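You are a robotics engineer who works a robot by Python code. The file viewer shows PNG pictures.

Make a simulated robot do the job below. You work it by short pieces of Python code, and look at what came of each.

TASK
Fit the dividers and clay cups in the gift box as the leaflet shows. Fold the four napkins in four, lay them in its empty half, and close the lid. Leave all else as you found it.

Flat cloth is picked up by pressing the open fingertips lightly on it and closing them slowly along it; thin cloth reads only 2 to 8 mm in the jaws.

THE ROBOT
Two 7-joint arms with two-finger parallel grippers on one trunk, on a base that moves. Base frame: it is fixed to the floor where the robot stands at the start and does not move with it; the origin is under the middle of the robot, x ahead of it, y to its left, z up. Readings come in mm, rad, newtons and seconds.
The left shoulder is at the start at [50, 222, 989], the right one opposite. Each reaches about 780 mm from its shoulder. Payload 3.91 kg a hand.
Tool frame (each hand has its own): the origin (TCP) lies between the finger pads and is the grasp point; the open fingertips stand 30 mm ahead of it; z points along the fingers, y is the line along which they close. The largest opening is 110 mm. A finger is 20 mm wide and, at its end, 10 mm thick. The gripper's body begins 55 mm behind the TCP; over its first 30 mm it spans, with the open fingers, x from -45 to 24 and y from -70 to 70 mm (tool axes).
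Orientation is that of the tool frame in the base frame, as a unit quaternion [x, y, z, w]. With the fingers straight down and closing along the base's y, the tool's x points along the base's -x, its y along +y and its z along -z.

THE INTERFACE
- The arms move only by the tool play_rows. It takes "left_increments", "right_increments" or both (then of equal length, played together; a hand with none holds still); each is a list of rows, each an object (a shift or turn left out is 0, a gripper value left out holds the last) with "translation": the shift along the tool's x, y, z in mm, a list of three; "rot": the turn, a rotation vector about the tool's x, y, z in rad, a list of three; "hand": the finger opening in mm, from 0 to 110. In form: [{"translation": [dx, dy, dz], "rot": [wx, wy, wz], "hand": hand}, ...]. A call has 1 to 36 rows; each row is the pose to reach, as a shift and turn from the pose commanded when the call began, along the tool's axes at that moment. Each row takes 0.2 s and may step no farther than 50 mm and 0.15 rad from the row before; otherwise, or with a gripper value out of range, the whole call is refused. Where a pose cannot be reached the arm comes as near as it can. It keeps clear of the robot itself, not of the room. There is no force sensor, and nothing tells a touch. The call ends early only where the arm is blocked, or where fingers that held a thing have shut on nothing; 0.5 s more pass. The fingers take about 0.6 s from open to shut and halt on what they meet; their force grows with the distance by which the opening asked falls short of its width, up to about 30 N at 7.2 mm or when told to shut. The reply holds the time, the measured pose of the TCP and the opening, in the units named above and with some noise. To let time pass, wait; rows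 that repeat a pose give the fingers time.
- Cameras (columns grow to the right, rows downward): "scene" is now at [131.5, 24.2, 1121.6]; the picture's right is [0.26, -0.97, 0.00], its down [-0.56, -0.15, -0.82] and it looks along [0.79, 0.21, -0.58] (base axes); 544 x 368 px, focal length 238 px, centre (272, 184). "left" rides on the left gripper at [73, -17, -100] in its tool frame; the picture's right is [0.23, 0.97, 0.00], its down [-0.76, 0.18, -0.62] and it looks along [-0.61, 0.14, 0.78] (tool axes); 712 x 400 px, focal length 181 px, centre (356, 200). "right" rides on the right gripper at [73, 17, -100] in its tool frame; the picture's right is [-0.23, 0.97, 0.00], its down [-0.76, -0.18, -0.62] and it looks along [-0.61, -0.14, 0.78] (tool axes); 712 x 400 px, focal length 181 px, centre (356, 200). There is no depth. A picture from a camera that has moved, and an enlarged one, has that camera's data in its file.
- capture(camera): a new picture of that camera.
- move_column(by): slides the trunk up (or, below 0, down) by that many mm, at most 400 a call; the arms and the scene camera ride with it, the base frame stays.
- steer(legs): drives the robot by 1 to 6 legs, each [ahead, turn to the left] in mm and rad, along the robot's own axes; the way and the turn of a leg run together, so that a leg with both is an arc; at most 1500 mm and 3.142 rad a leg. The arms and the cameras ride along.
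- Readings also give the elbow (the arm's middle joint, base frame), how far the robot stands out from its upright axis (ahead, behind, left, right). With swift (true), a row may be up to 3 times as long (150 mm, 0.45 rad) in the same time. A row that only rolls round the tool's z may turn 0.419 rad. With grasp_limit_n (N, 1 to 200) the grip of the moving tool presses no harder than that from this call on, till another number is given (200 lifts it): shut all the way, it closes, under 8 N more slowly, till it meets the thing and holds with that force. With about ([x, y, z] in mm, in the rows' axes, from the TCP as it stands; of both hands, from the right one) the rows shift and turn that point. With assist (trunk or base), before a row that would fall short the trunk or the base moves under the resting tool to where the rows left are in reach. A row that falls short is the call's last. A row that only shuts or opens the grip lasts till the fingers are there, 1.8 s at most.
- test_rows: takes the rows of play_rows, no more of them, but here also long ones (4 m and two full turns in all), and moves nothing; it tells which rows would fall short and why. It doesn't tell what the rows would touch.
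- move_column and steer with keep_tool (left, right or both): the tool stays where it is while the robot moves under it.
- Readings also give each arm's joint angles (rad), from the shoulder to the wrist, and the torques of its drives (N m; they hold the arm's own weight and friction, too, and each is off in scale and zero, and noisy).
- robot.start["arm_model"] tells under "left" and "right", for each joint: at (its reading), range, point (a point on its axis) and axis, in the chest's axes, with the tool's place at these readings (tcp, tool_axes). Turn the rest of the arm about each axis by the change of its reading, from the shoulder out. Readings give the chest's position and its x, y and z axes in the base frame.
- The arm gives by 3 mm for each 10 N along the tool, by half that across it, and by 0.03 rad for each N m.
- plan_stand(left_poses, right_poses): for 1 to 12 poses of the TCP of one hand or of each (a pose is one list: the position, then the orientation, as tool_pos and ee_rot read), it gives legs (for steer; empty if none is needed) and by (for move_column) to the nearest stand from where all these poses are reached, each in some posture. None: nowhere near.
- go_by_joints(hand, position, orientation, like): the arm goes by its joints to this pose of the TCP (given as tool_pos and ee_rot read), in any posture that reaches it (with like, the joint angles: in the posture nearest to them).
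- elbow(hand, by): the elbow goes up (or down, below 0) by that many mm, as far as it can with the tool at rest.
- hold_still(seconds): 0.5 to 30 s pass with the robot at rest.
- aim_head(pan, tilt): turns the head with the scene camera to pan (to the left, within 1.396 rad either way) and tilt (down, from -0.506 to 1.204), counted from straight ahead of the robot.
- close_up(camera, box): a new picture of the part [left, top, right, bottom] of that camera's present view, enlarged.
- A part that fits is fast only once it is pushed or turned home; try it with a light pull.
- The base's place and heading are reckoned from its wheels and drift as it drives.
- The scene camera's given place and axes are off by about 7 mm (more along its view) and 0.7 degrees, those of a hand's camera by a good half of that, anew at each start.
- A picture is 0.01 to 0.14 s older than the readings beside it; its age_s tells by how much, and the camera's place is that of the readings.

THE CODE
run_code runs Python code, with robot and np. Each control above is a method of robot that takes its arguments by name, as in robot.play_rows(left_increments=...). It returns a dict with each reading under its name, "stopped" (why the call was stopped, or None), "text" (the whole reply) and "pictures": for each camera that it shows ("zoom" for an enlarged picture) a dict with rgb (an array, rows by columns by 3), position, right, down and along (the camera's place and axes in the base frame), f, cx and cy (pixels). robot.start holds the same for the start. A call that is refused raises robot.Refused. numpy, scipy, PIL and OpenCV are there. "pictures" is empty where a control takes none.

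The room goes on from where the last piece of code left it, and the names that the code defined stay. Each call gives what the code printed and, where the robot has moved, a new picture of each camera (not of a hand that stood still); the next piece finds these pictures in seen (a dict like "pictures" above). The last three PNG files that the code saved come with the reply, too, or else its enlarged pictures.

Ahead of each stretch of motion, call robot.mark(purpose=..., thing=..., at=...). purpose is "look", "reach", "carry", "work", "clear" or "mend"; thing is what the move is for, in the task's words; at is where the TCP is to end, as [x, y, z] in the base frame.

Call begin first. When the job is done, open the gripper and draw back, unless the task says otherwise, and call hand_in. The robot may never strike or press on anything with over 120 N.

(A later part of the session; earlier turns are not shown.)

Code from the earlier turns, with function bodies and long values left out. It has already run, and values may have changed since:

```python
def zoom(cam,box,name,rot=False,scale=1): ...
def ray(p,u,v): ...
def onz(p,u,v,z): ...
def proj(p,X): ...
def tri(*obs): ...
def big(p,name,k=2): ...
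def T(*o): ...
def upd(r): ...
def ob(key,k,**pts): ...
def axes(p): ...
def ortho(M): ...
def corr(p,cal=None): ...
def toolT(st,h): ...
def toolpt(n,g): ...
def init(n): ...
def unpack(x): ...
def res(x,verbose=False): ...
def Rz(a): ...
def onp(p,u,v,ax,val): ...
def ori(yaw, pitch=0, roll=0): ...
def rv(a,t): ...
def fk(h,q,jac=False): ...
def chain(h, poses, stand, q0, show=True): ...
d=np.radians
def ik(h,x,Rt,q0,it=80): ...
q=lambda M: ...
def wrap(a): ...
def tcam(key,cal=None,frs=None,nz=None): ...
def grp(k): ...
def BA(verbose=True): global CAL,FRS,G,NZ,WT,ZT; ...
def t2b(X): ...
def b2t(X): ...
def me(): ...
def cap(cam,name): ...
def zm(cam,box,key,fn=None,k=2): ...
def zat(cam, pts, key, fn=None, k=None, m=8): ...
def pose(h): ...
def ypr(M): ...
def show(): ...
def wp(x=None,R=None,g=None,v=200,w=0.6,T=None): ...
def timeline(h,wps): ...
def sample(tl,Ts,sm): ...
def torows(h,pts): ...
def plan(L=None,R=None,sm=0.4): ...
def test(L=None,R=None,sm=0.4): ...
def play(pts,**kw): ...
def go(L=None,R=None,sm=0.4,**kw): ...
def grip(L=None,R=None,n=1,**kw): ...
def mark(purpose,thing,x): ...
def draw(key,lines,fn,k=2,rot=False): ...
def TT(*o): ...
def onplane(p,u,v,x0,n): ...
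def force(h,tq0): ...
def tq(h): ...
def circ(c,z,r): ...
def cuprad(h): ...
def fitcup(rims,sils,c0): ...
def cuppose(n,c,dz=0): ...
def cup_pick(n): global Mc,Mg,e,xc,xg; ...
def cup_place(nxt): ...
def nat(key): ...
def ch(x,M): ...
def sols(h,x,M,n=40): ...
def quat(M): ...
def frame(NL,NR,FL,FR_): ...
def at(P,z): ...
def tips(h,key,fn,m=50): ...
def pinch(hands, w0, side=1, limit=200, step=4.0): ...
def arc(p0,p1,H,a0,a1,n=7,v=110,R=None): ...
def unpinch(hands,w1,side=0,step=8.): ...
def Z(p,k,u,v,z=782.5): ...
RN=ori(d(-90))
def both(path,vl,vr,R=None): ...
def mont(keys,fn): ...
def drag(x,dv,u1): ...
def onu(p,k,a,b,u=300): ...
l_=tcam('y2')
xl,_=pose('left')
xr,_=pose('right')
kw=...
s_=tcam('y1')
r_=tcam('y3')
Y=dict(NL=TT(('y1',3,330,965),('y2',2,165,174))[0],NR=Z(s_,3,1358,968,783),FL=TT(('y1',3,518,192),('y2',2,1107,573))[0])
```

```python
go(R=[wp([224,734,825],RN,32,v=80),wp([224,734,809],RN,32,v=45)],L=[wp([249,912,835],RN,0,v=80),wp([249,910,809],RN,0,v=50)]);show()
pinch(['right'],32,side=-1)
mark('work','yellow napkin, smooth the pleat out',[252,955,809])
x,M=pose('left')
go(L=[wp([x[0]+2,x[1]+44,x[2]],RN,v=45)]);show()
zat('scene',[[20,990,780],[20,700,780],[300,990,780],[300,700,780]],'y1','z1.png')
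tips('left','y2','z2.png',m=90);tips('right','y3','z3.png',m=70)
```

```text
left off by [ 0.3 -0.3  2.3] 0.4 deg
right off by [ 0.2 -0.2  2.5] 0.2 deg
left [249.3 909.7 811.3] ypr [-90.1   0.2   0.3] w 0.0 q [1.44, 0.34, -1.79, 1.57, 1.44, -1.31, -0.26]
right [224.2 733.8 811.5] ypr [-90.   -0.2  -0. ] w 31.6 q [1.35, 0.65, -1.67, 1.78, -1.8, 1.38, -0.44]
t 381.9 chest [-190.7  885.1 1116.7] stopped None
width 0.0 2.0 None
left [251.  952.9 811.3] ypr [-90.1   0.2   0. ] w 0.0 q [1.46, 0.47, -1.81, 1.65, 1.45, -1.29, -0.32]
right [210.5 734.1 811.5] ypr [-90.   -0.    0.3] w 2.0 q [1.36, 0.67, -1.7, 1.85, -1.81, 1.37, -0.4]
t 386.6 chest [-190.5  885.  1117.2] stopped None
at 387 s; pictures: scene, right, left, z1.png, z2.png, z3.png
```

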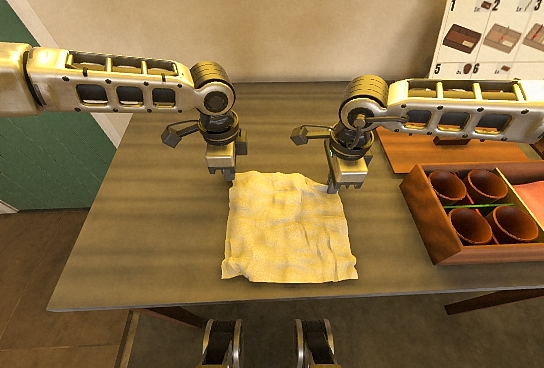

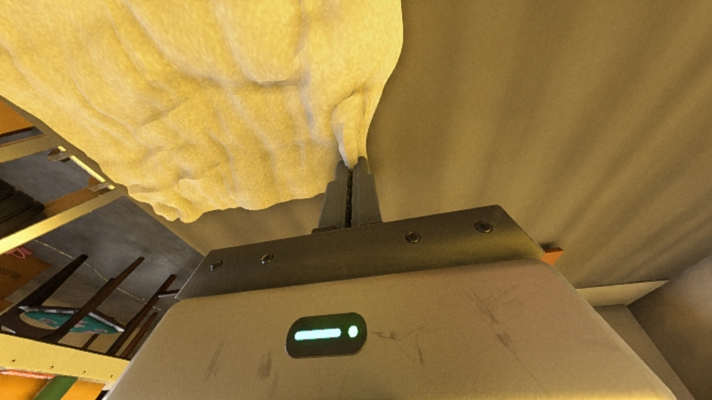

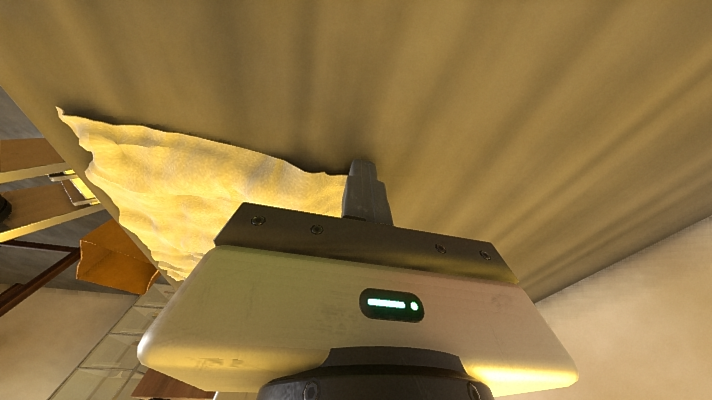

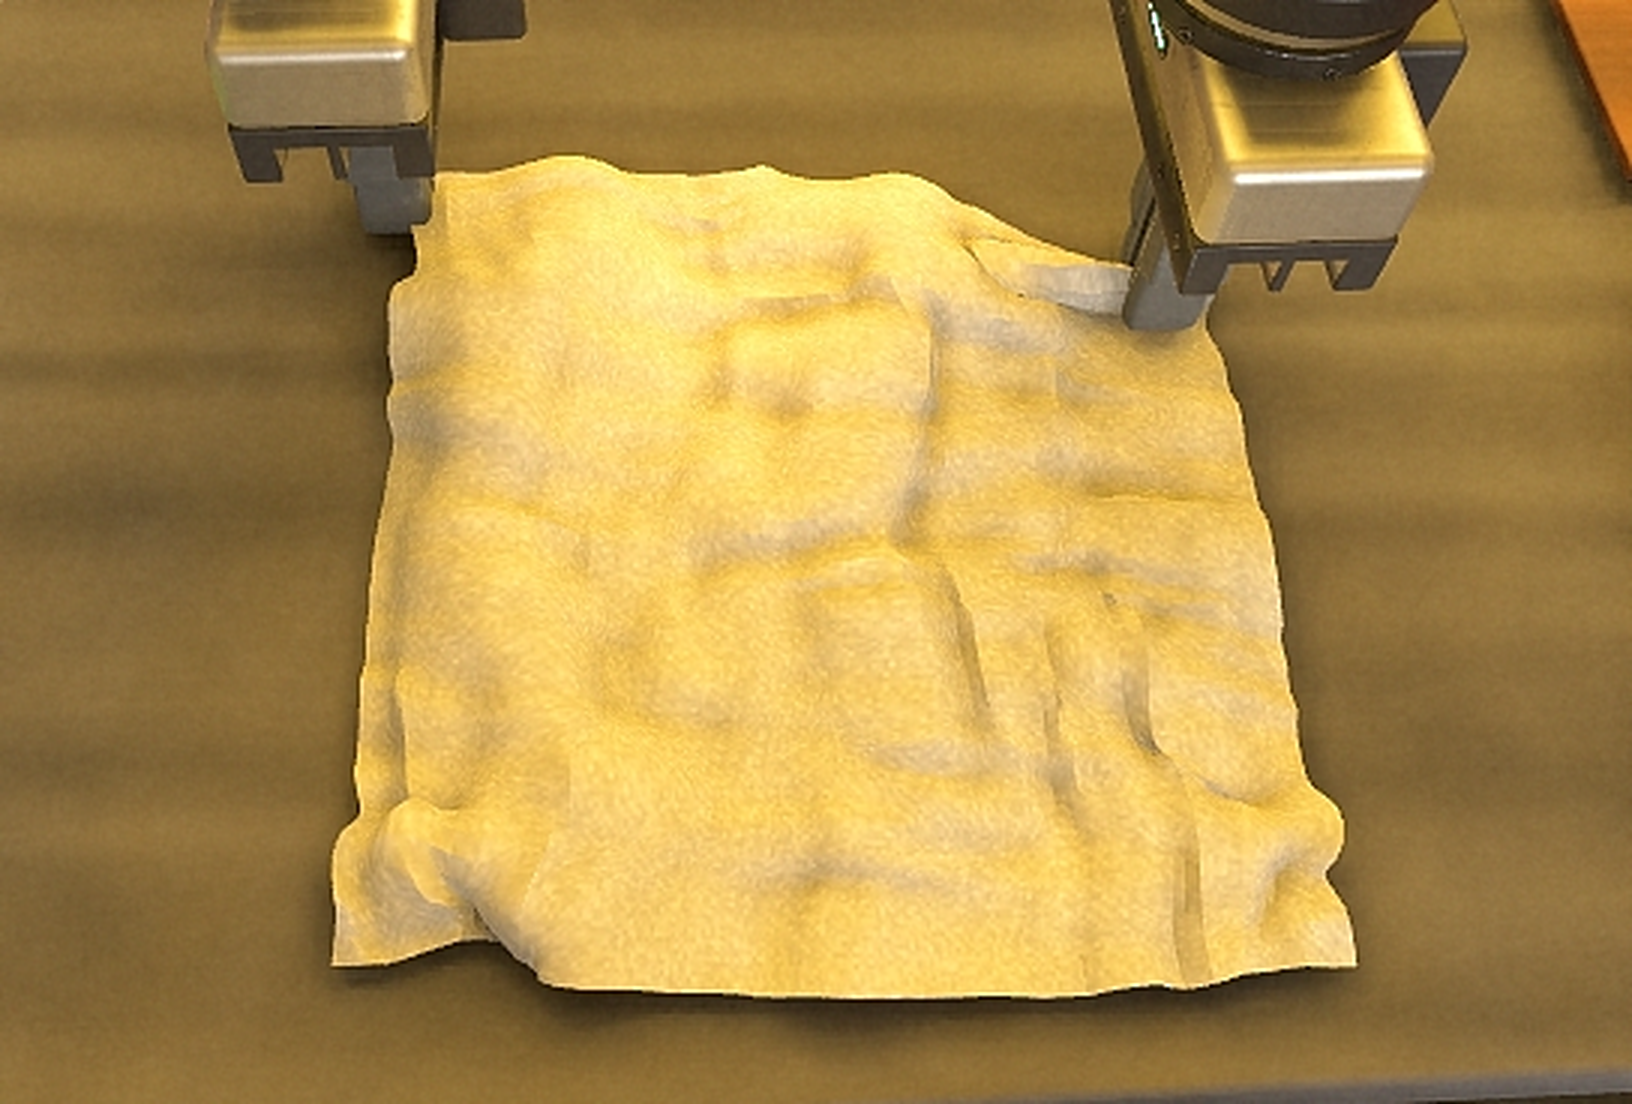

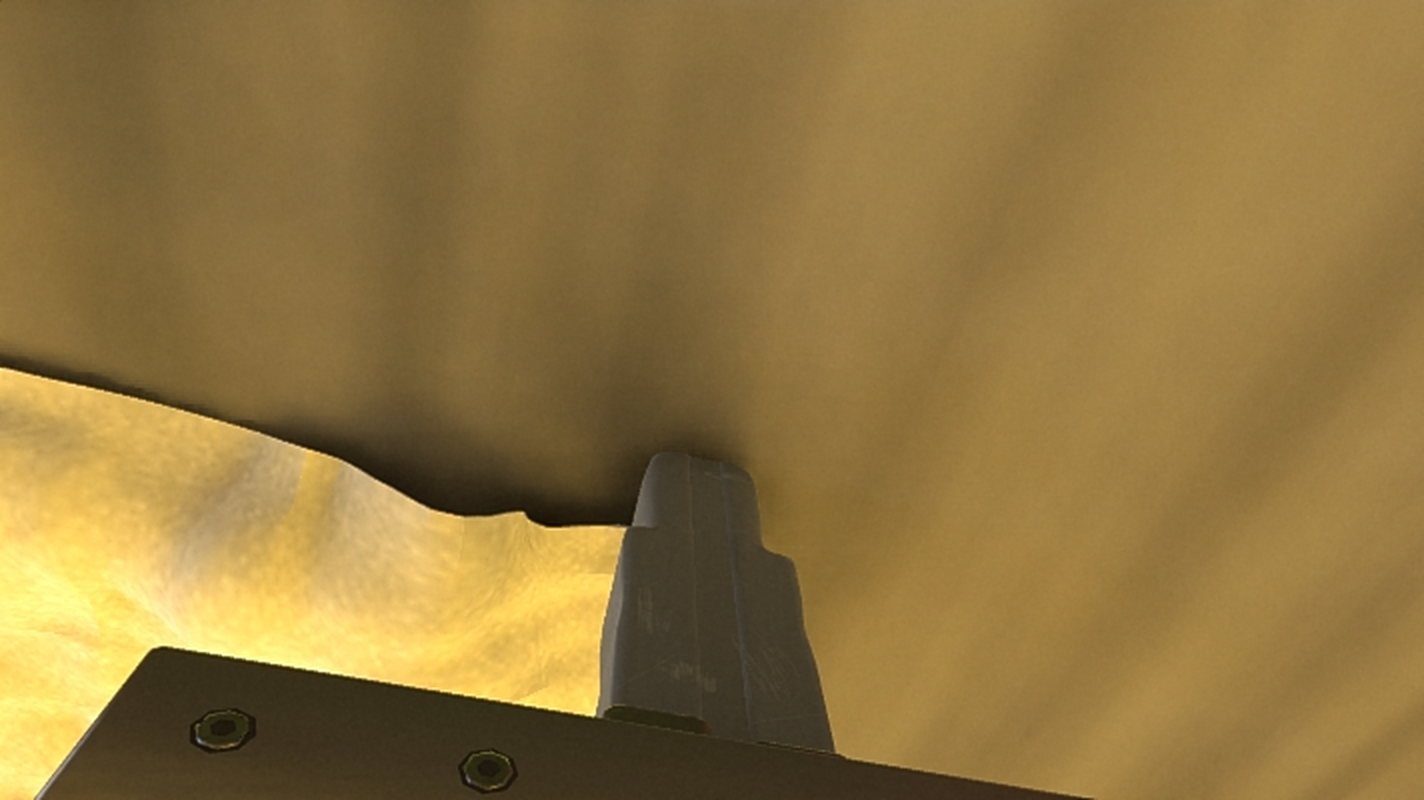

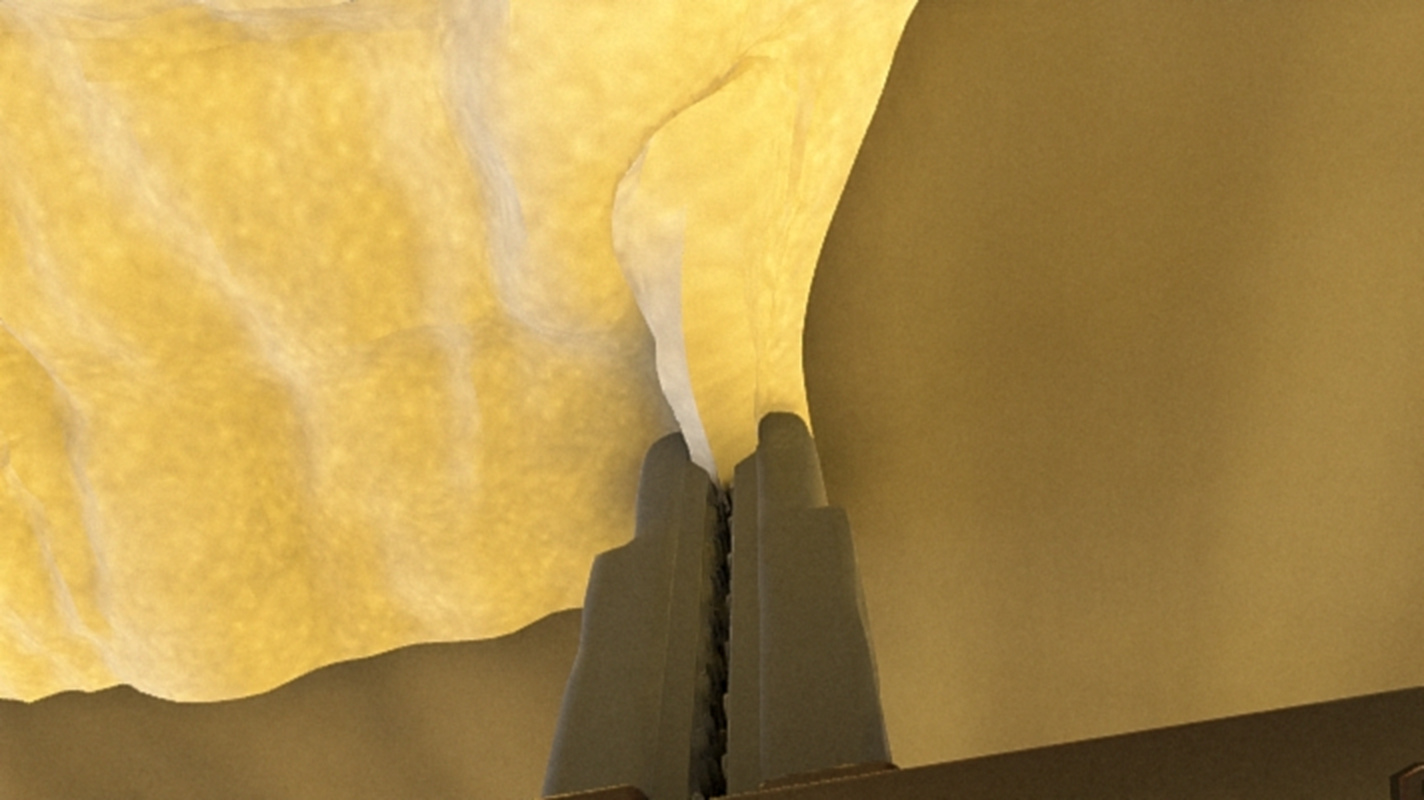

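```python
s_=tcam('y1');l_=tcam('y2')
fe=Z(s_,3,470,173,784);print(fe,Z(s_,3,640,175,784),Z(l_,2,600,526,784),Z(l_,2,460,515,786),Z(l_,2,330,456,784))
side=Z(l_,2,560,526,784)[1]
P=np.array([fe[0]-26,side-17,809]);print(P);assert 225<P[0]<245 and 922<P[1]<938
x,M=pose('left')
mark('reach','yellow napkin, far left corner',P)
go(L=[wp(at(x,838),RN,8,v=80),wp(at(P,838),RN,32,v=70),wp(at(P,809),RN,32,v=50)]);show()
tips('left','z1','z1.png')
pinch(['left'],32,side=-1)
tips('left','z2','z2.png')
zat('scene',[[20,990,780],[20,700,780],[300,990,780],[300,700,780]],'y1','z3.png')
```

```text
[260.4 932.3 784. ] [257.7 881.3 784. ] [236.  946.1 784. ] [209.9 943.9 786. ] [185.9 949.7 784. ]
[234.4 927.4 809. ]
left off by [0.5 0.7 2.4] 0.2 deg
left [234.9 928.2 811.4] ypr [-90.1   0.2   0. ] w 31.6 q [1.44, 0.41, -1.8, 1.67, 1.43, -1.31, -0.24]
right [210.  733.6 811.5] ypr [-89.8   0.1   0.4] w 2.0 q [1.36, 0.67, -1.7, 1.85, -1.81, 1.37, -0.4]
t 388.7 chest [-190.9  885.3 1117.4] stopped None
width 2.0 2.0 None
at 395 s; pictures: scene, left, z1.png, z2.png, z3.png
```

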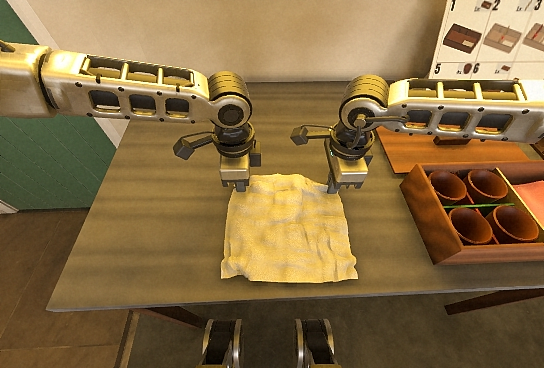

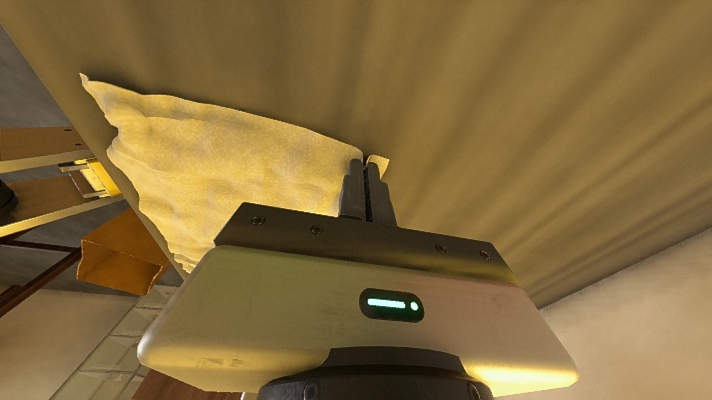

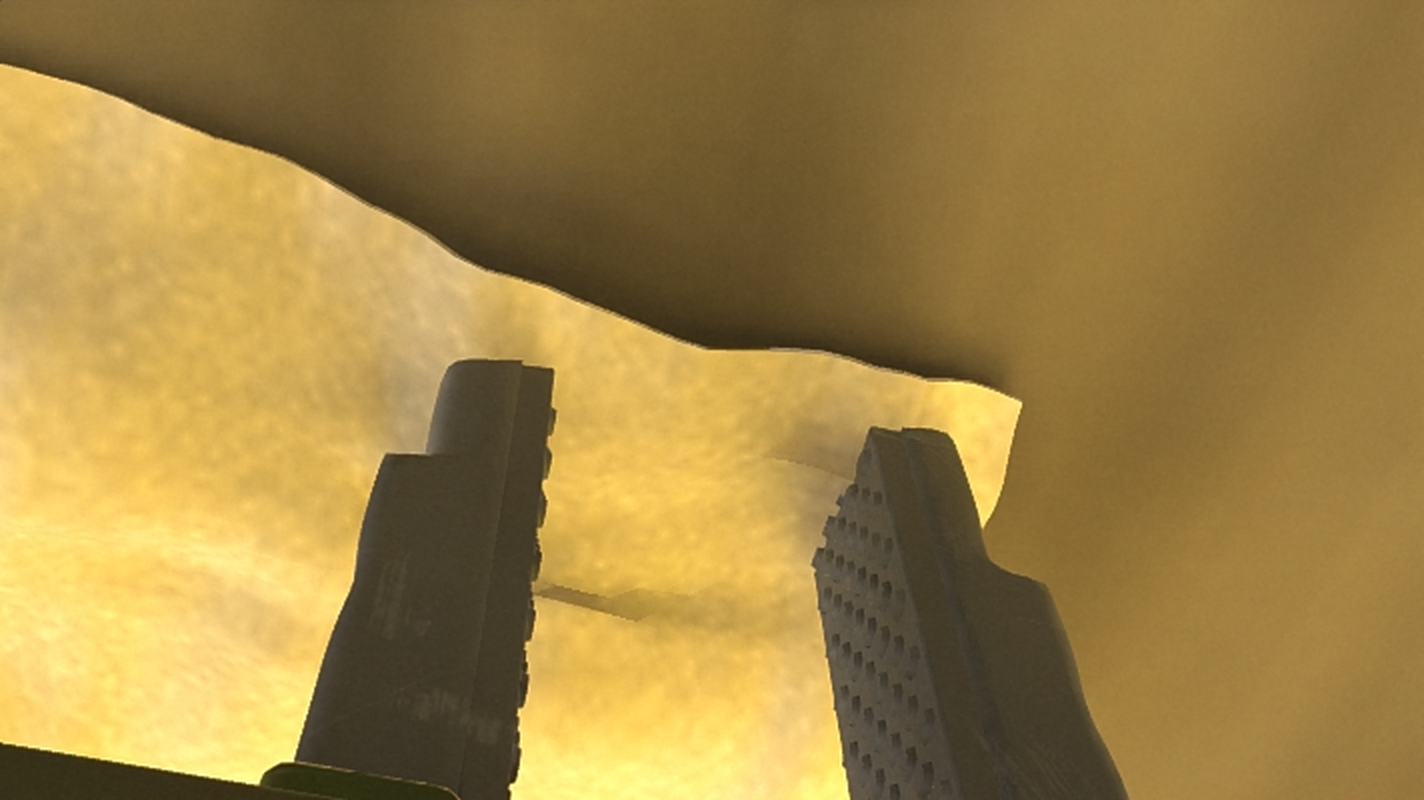

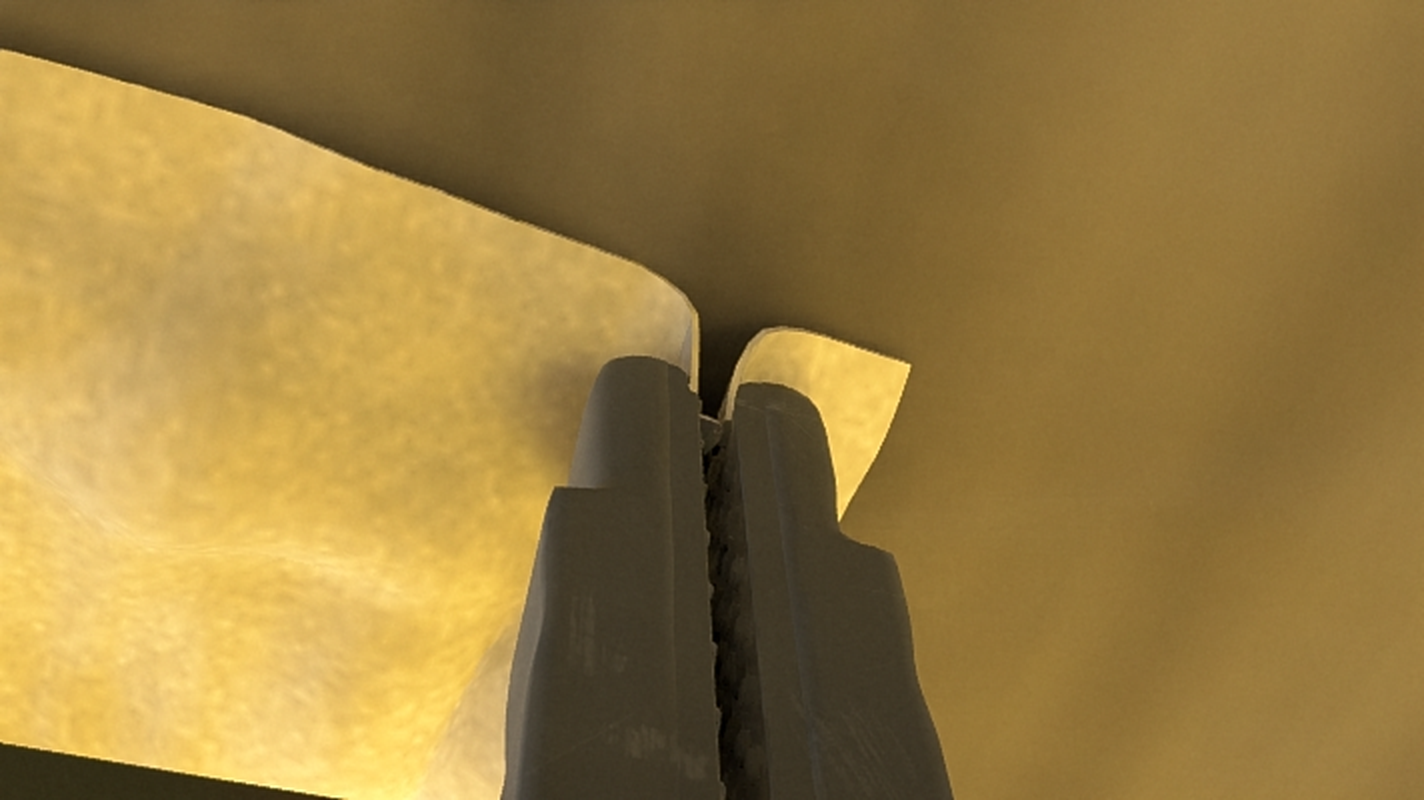

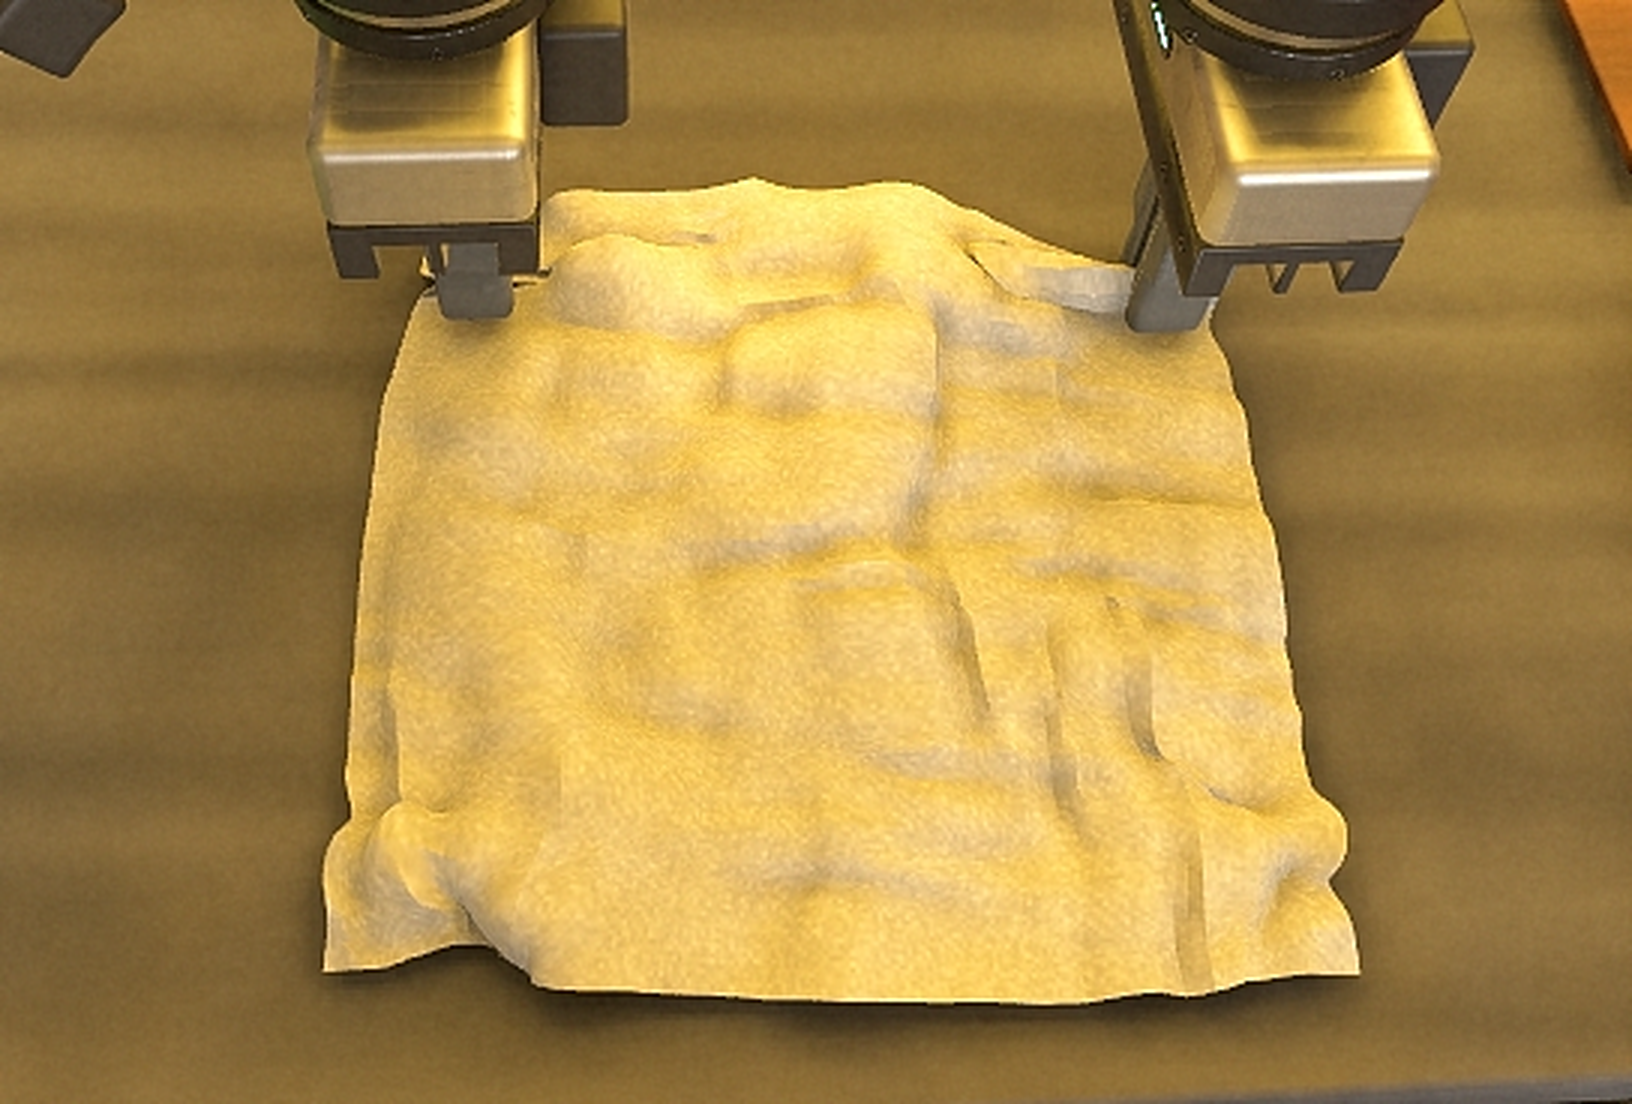

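```python
xl,_=pose('left');xr,_=pose('right');print(xl,xr)
an=d(-2);RG=ori(d(-90)+an);eu=np.array([np.cos(an),np.sin(an),0]);ev=np.array([-eu[1],eu[0],0])
EL=np.array([74,937.5,820.]);ER=np.array([61,739.5,820.])
kw=dict(L=arc(xl+[0,0,2],EL,60,0,np.pi,R=RG),R=arc(xr+[0,0,2],ER,60,0,np.pi,R=RG))
test(**kw)
mark('work','yellow napkin, first fold',ER)
go(**kw);show()
tips('left','z2','z2.png',m=90);tips('right','z3','z3.png',m=90)
zat('scene',[[10,990,780],[10,700,780],[170,990,780],[170,700,780]],'y1','z1.png')
```

```text
[221.9 927.6 811.4] [210.1 733.9 811.5]
12 rows: every row is in reach
left off by [-1.1  0.5 -4. ] 0.4 deg
left [ 72.9 938.  816. ] ypr [-91.9   0.1  -0.4] w 2.0 q [1.44, 0.47, -1.9, 2.26, 1.23, -1.35, 0.29]
right [ 60.9 739.3 818.6] ypr [-91.9  -0.    0. ] w 2.0 q [1.3, 0.79, -1.78, 2.4, -2.0, 1.45, 0.08]
t 398.1 chest [-190.1  885.  1117.1] stopped None
at 398 s; pictures: scene, right, left, z2.png, z3.png, z1.png
```

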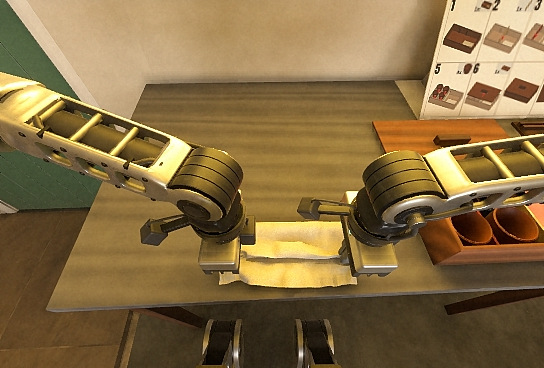

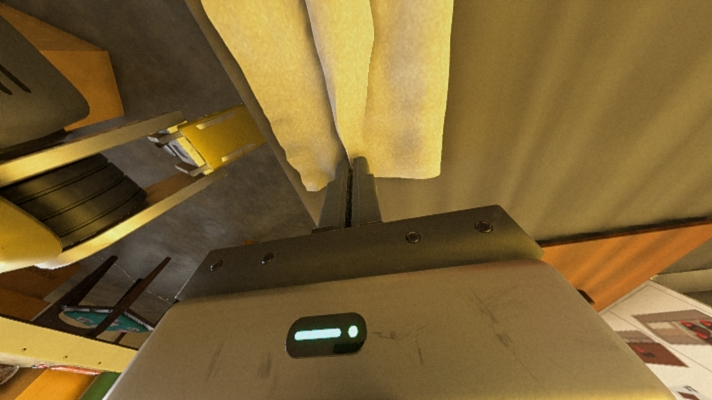

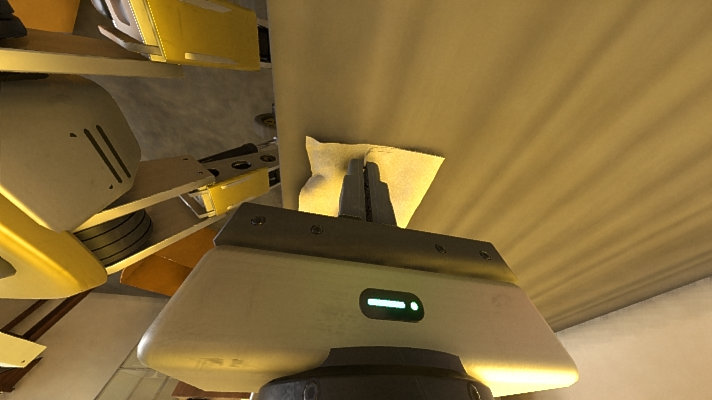

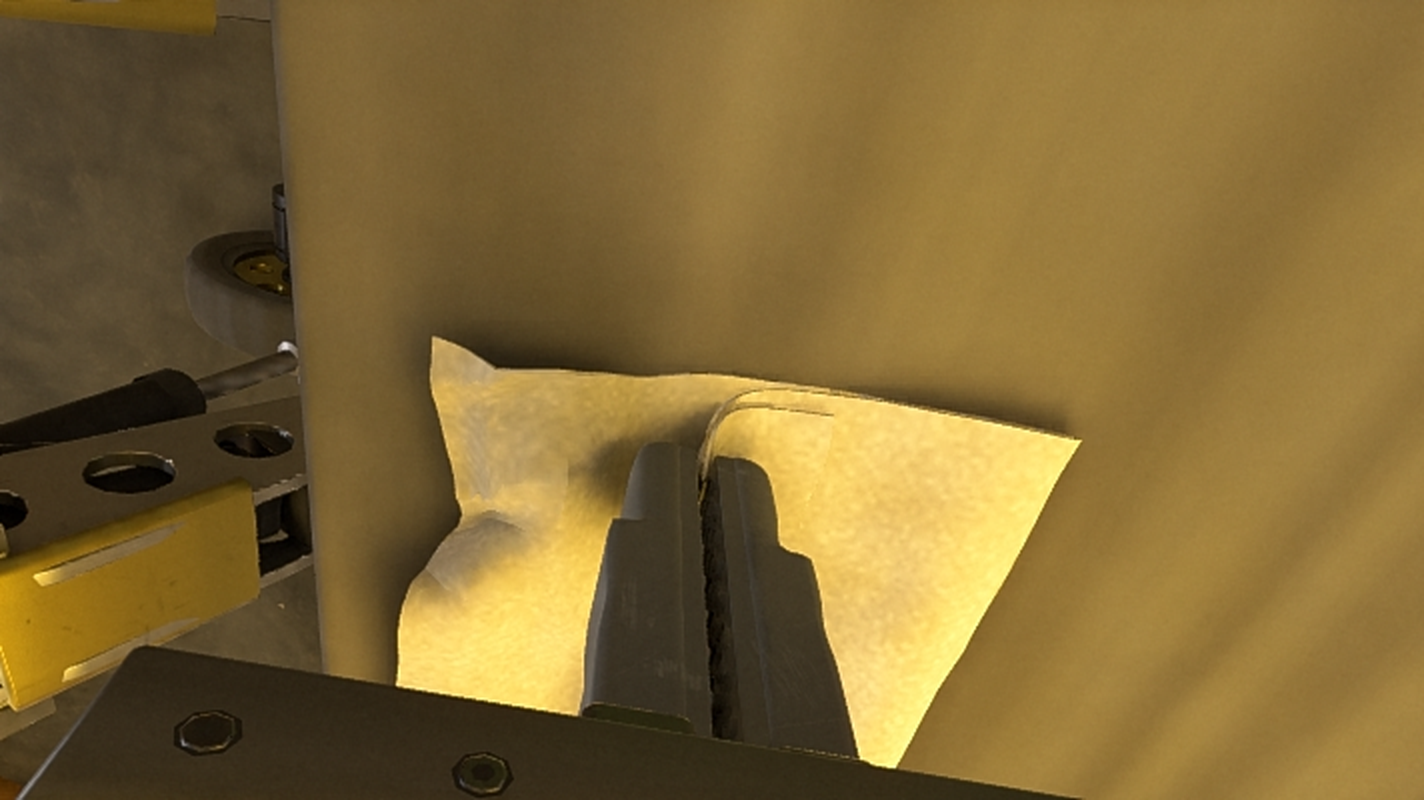

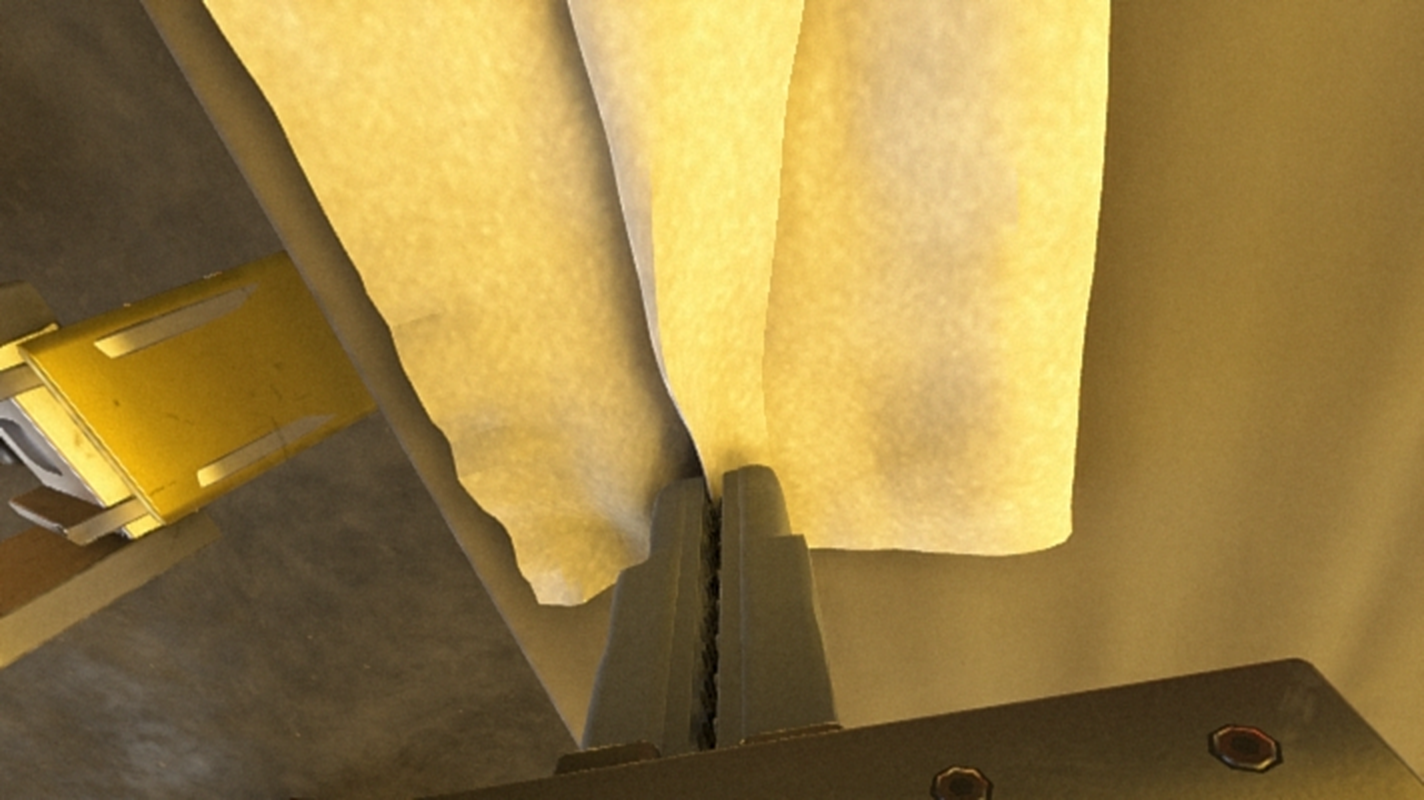

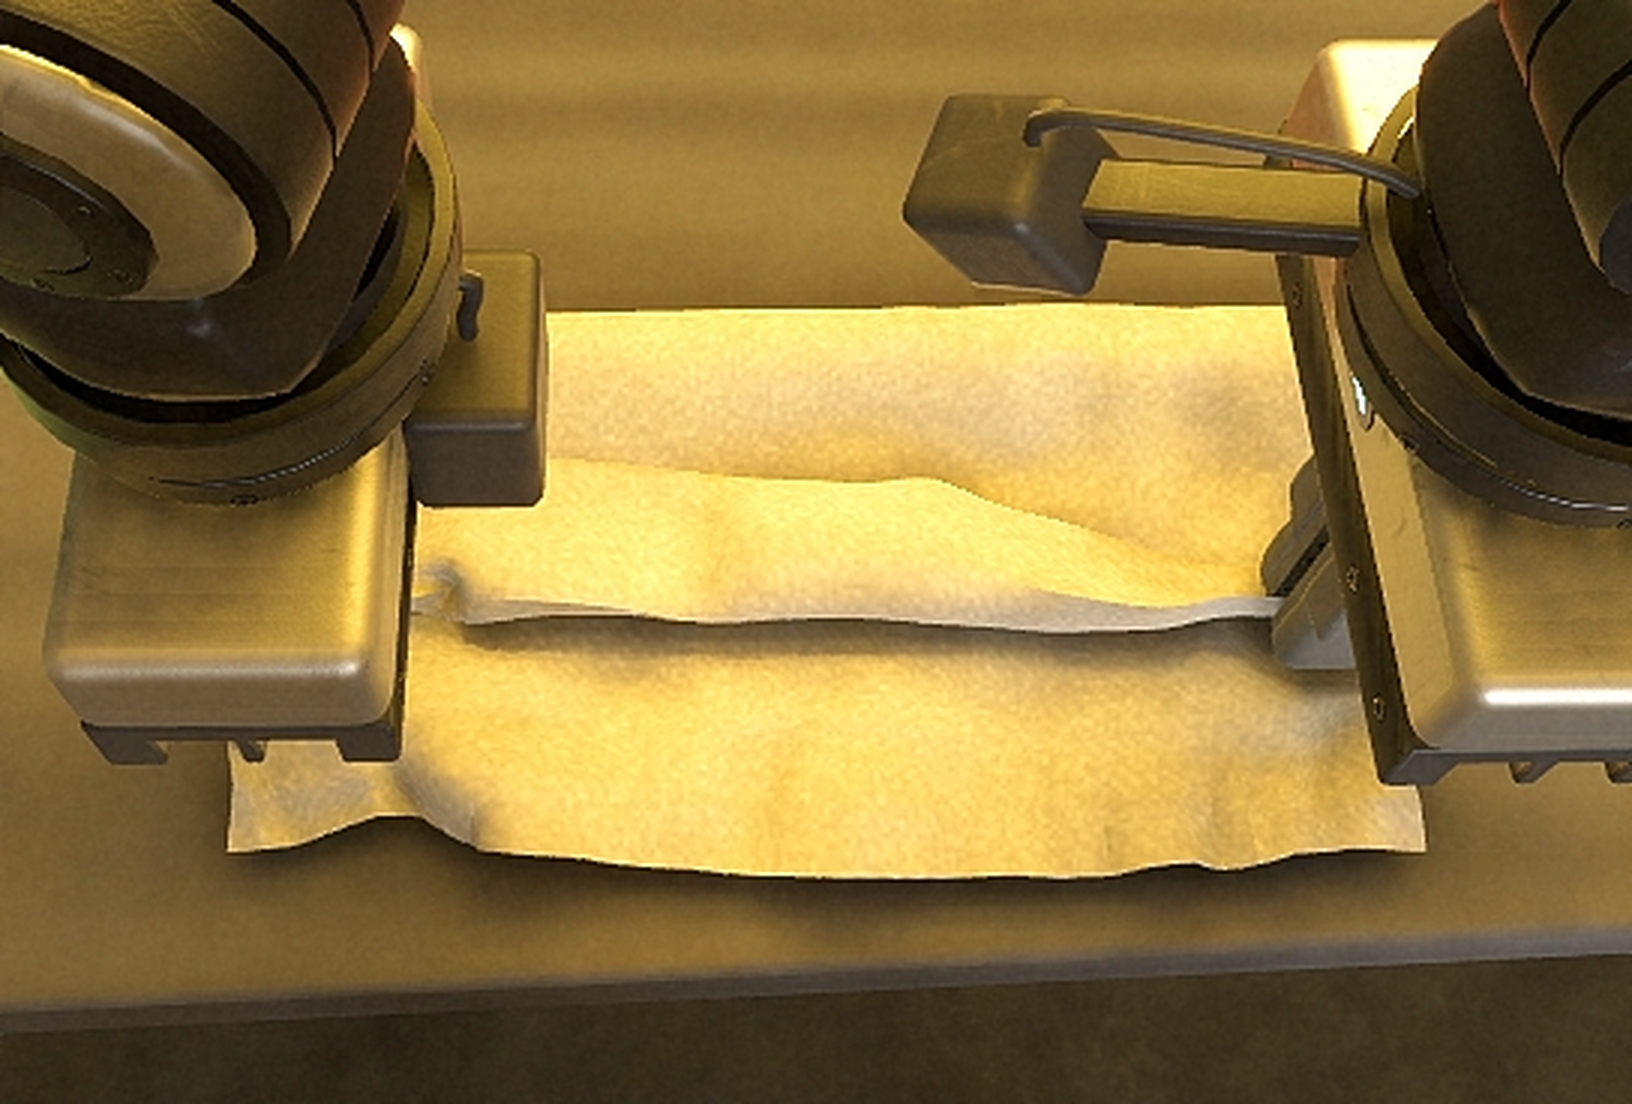

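```python
path=[(95,870,110),(160,950,140),(250,1030,140),(300,1050,110)]
kw=both(path,938,739,RN)
test(**kw)
mark('mend','yellow napkin',[300,739,1050])
go(**kw);show()
zat('scene',[[290,975,800],[290,710,800],[300,975,1040],[300,710,1040]],'y1','z1.png')
zat('left',[[240,990,800],[240,800,800],[360,990,800],[360,800,800],[300,945,1030]],'z2','z2.png')
zat('right',[[240,800,800],[240,690,800],[370,800,800],[370,690,800],[300,737,1030]],'z3','z3.png')
```

```text
16 rows: every row is in reach
right off by [ 0.8 -0.3 -1.4] 0.2 deg
left [ 299.4  938.7 1050.9] ypr [-90.1   0.2   0.1] w 2.0 q [1.83, 0.36, -1.54, 1.38, 1.78, -1.73, -0.49]
right [ 300.8  738.7 1048.6] ypr [-89.8   0.   -0.2] w 2.0 q [1.76, 0.48, -1.44, 1.4, -1.44, 1.8, -0.66]
t 401.7 chest [-190.1  885.  1116.7] stopped None
at 403 s; pictures: scene, right, left, z1.png, z2.png, z3.png
```

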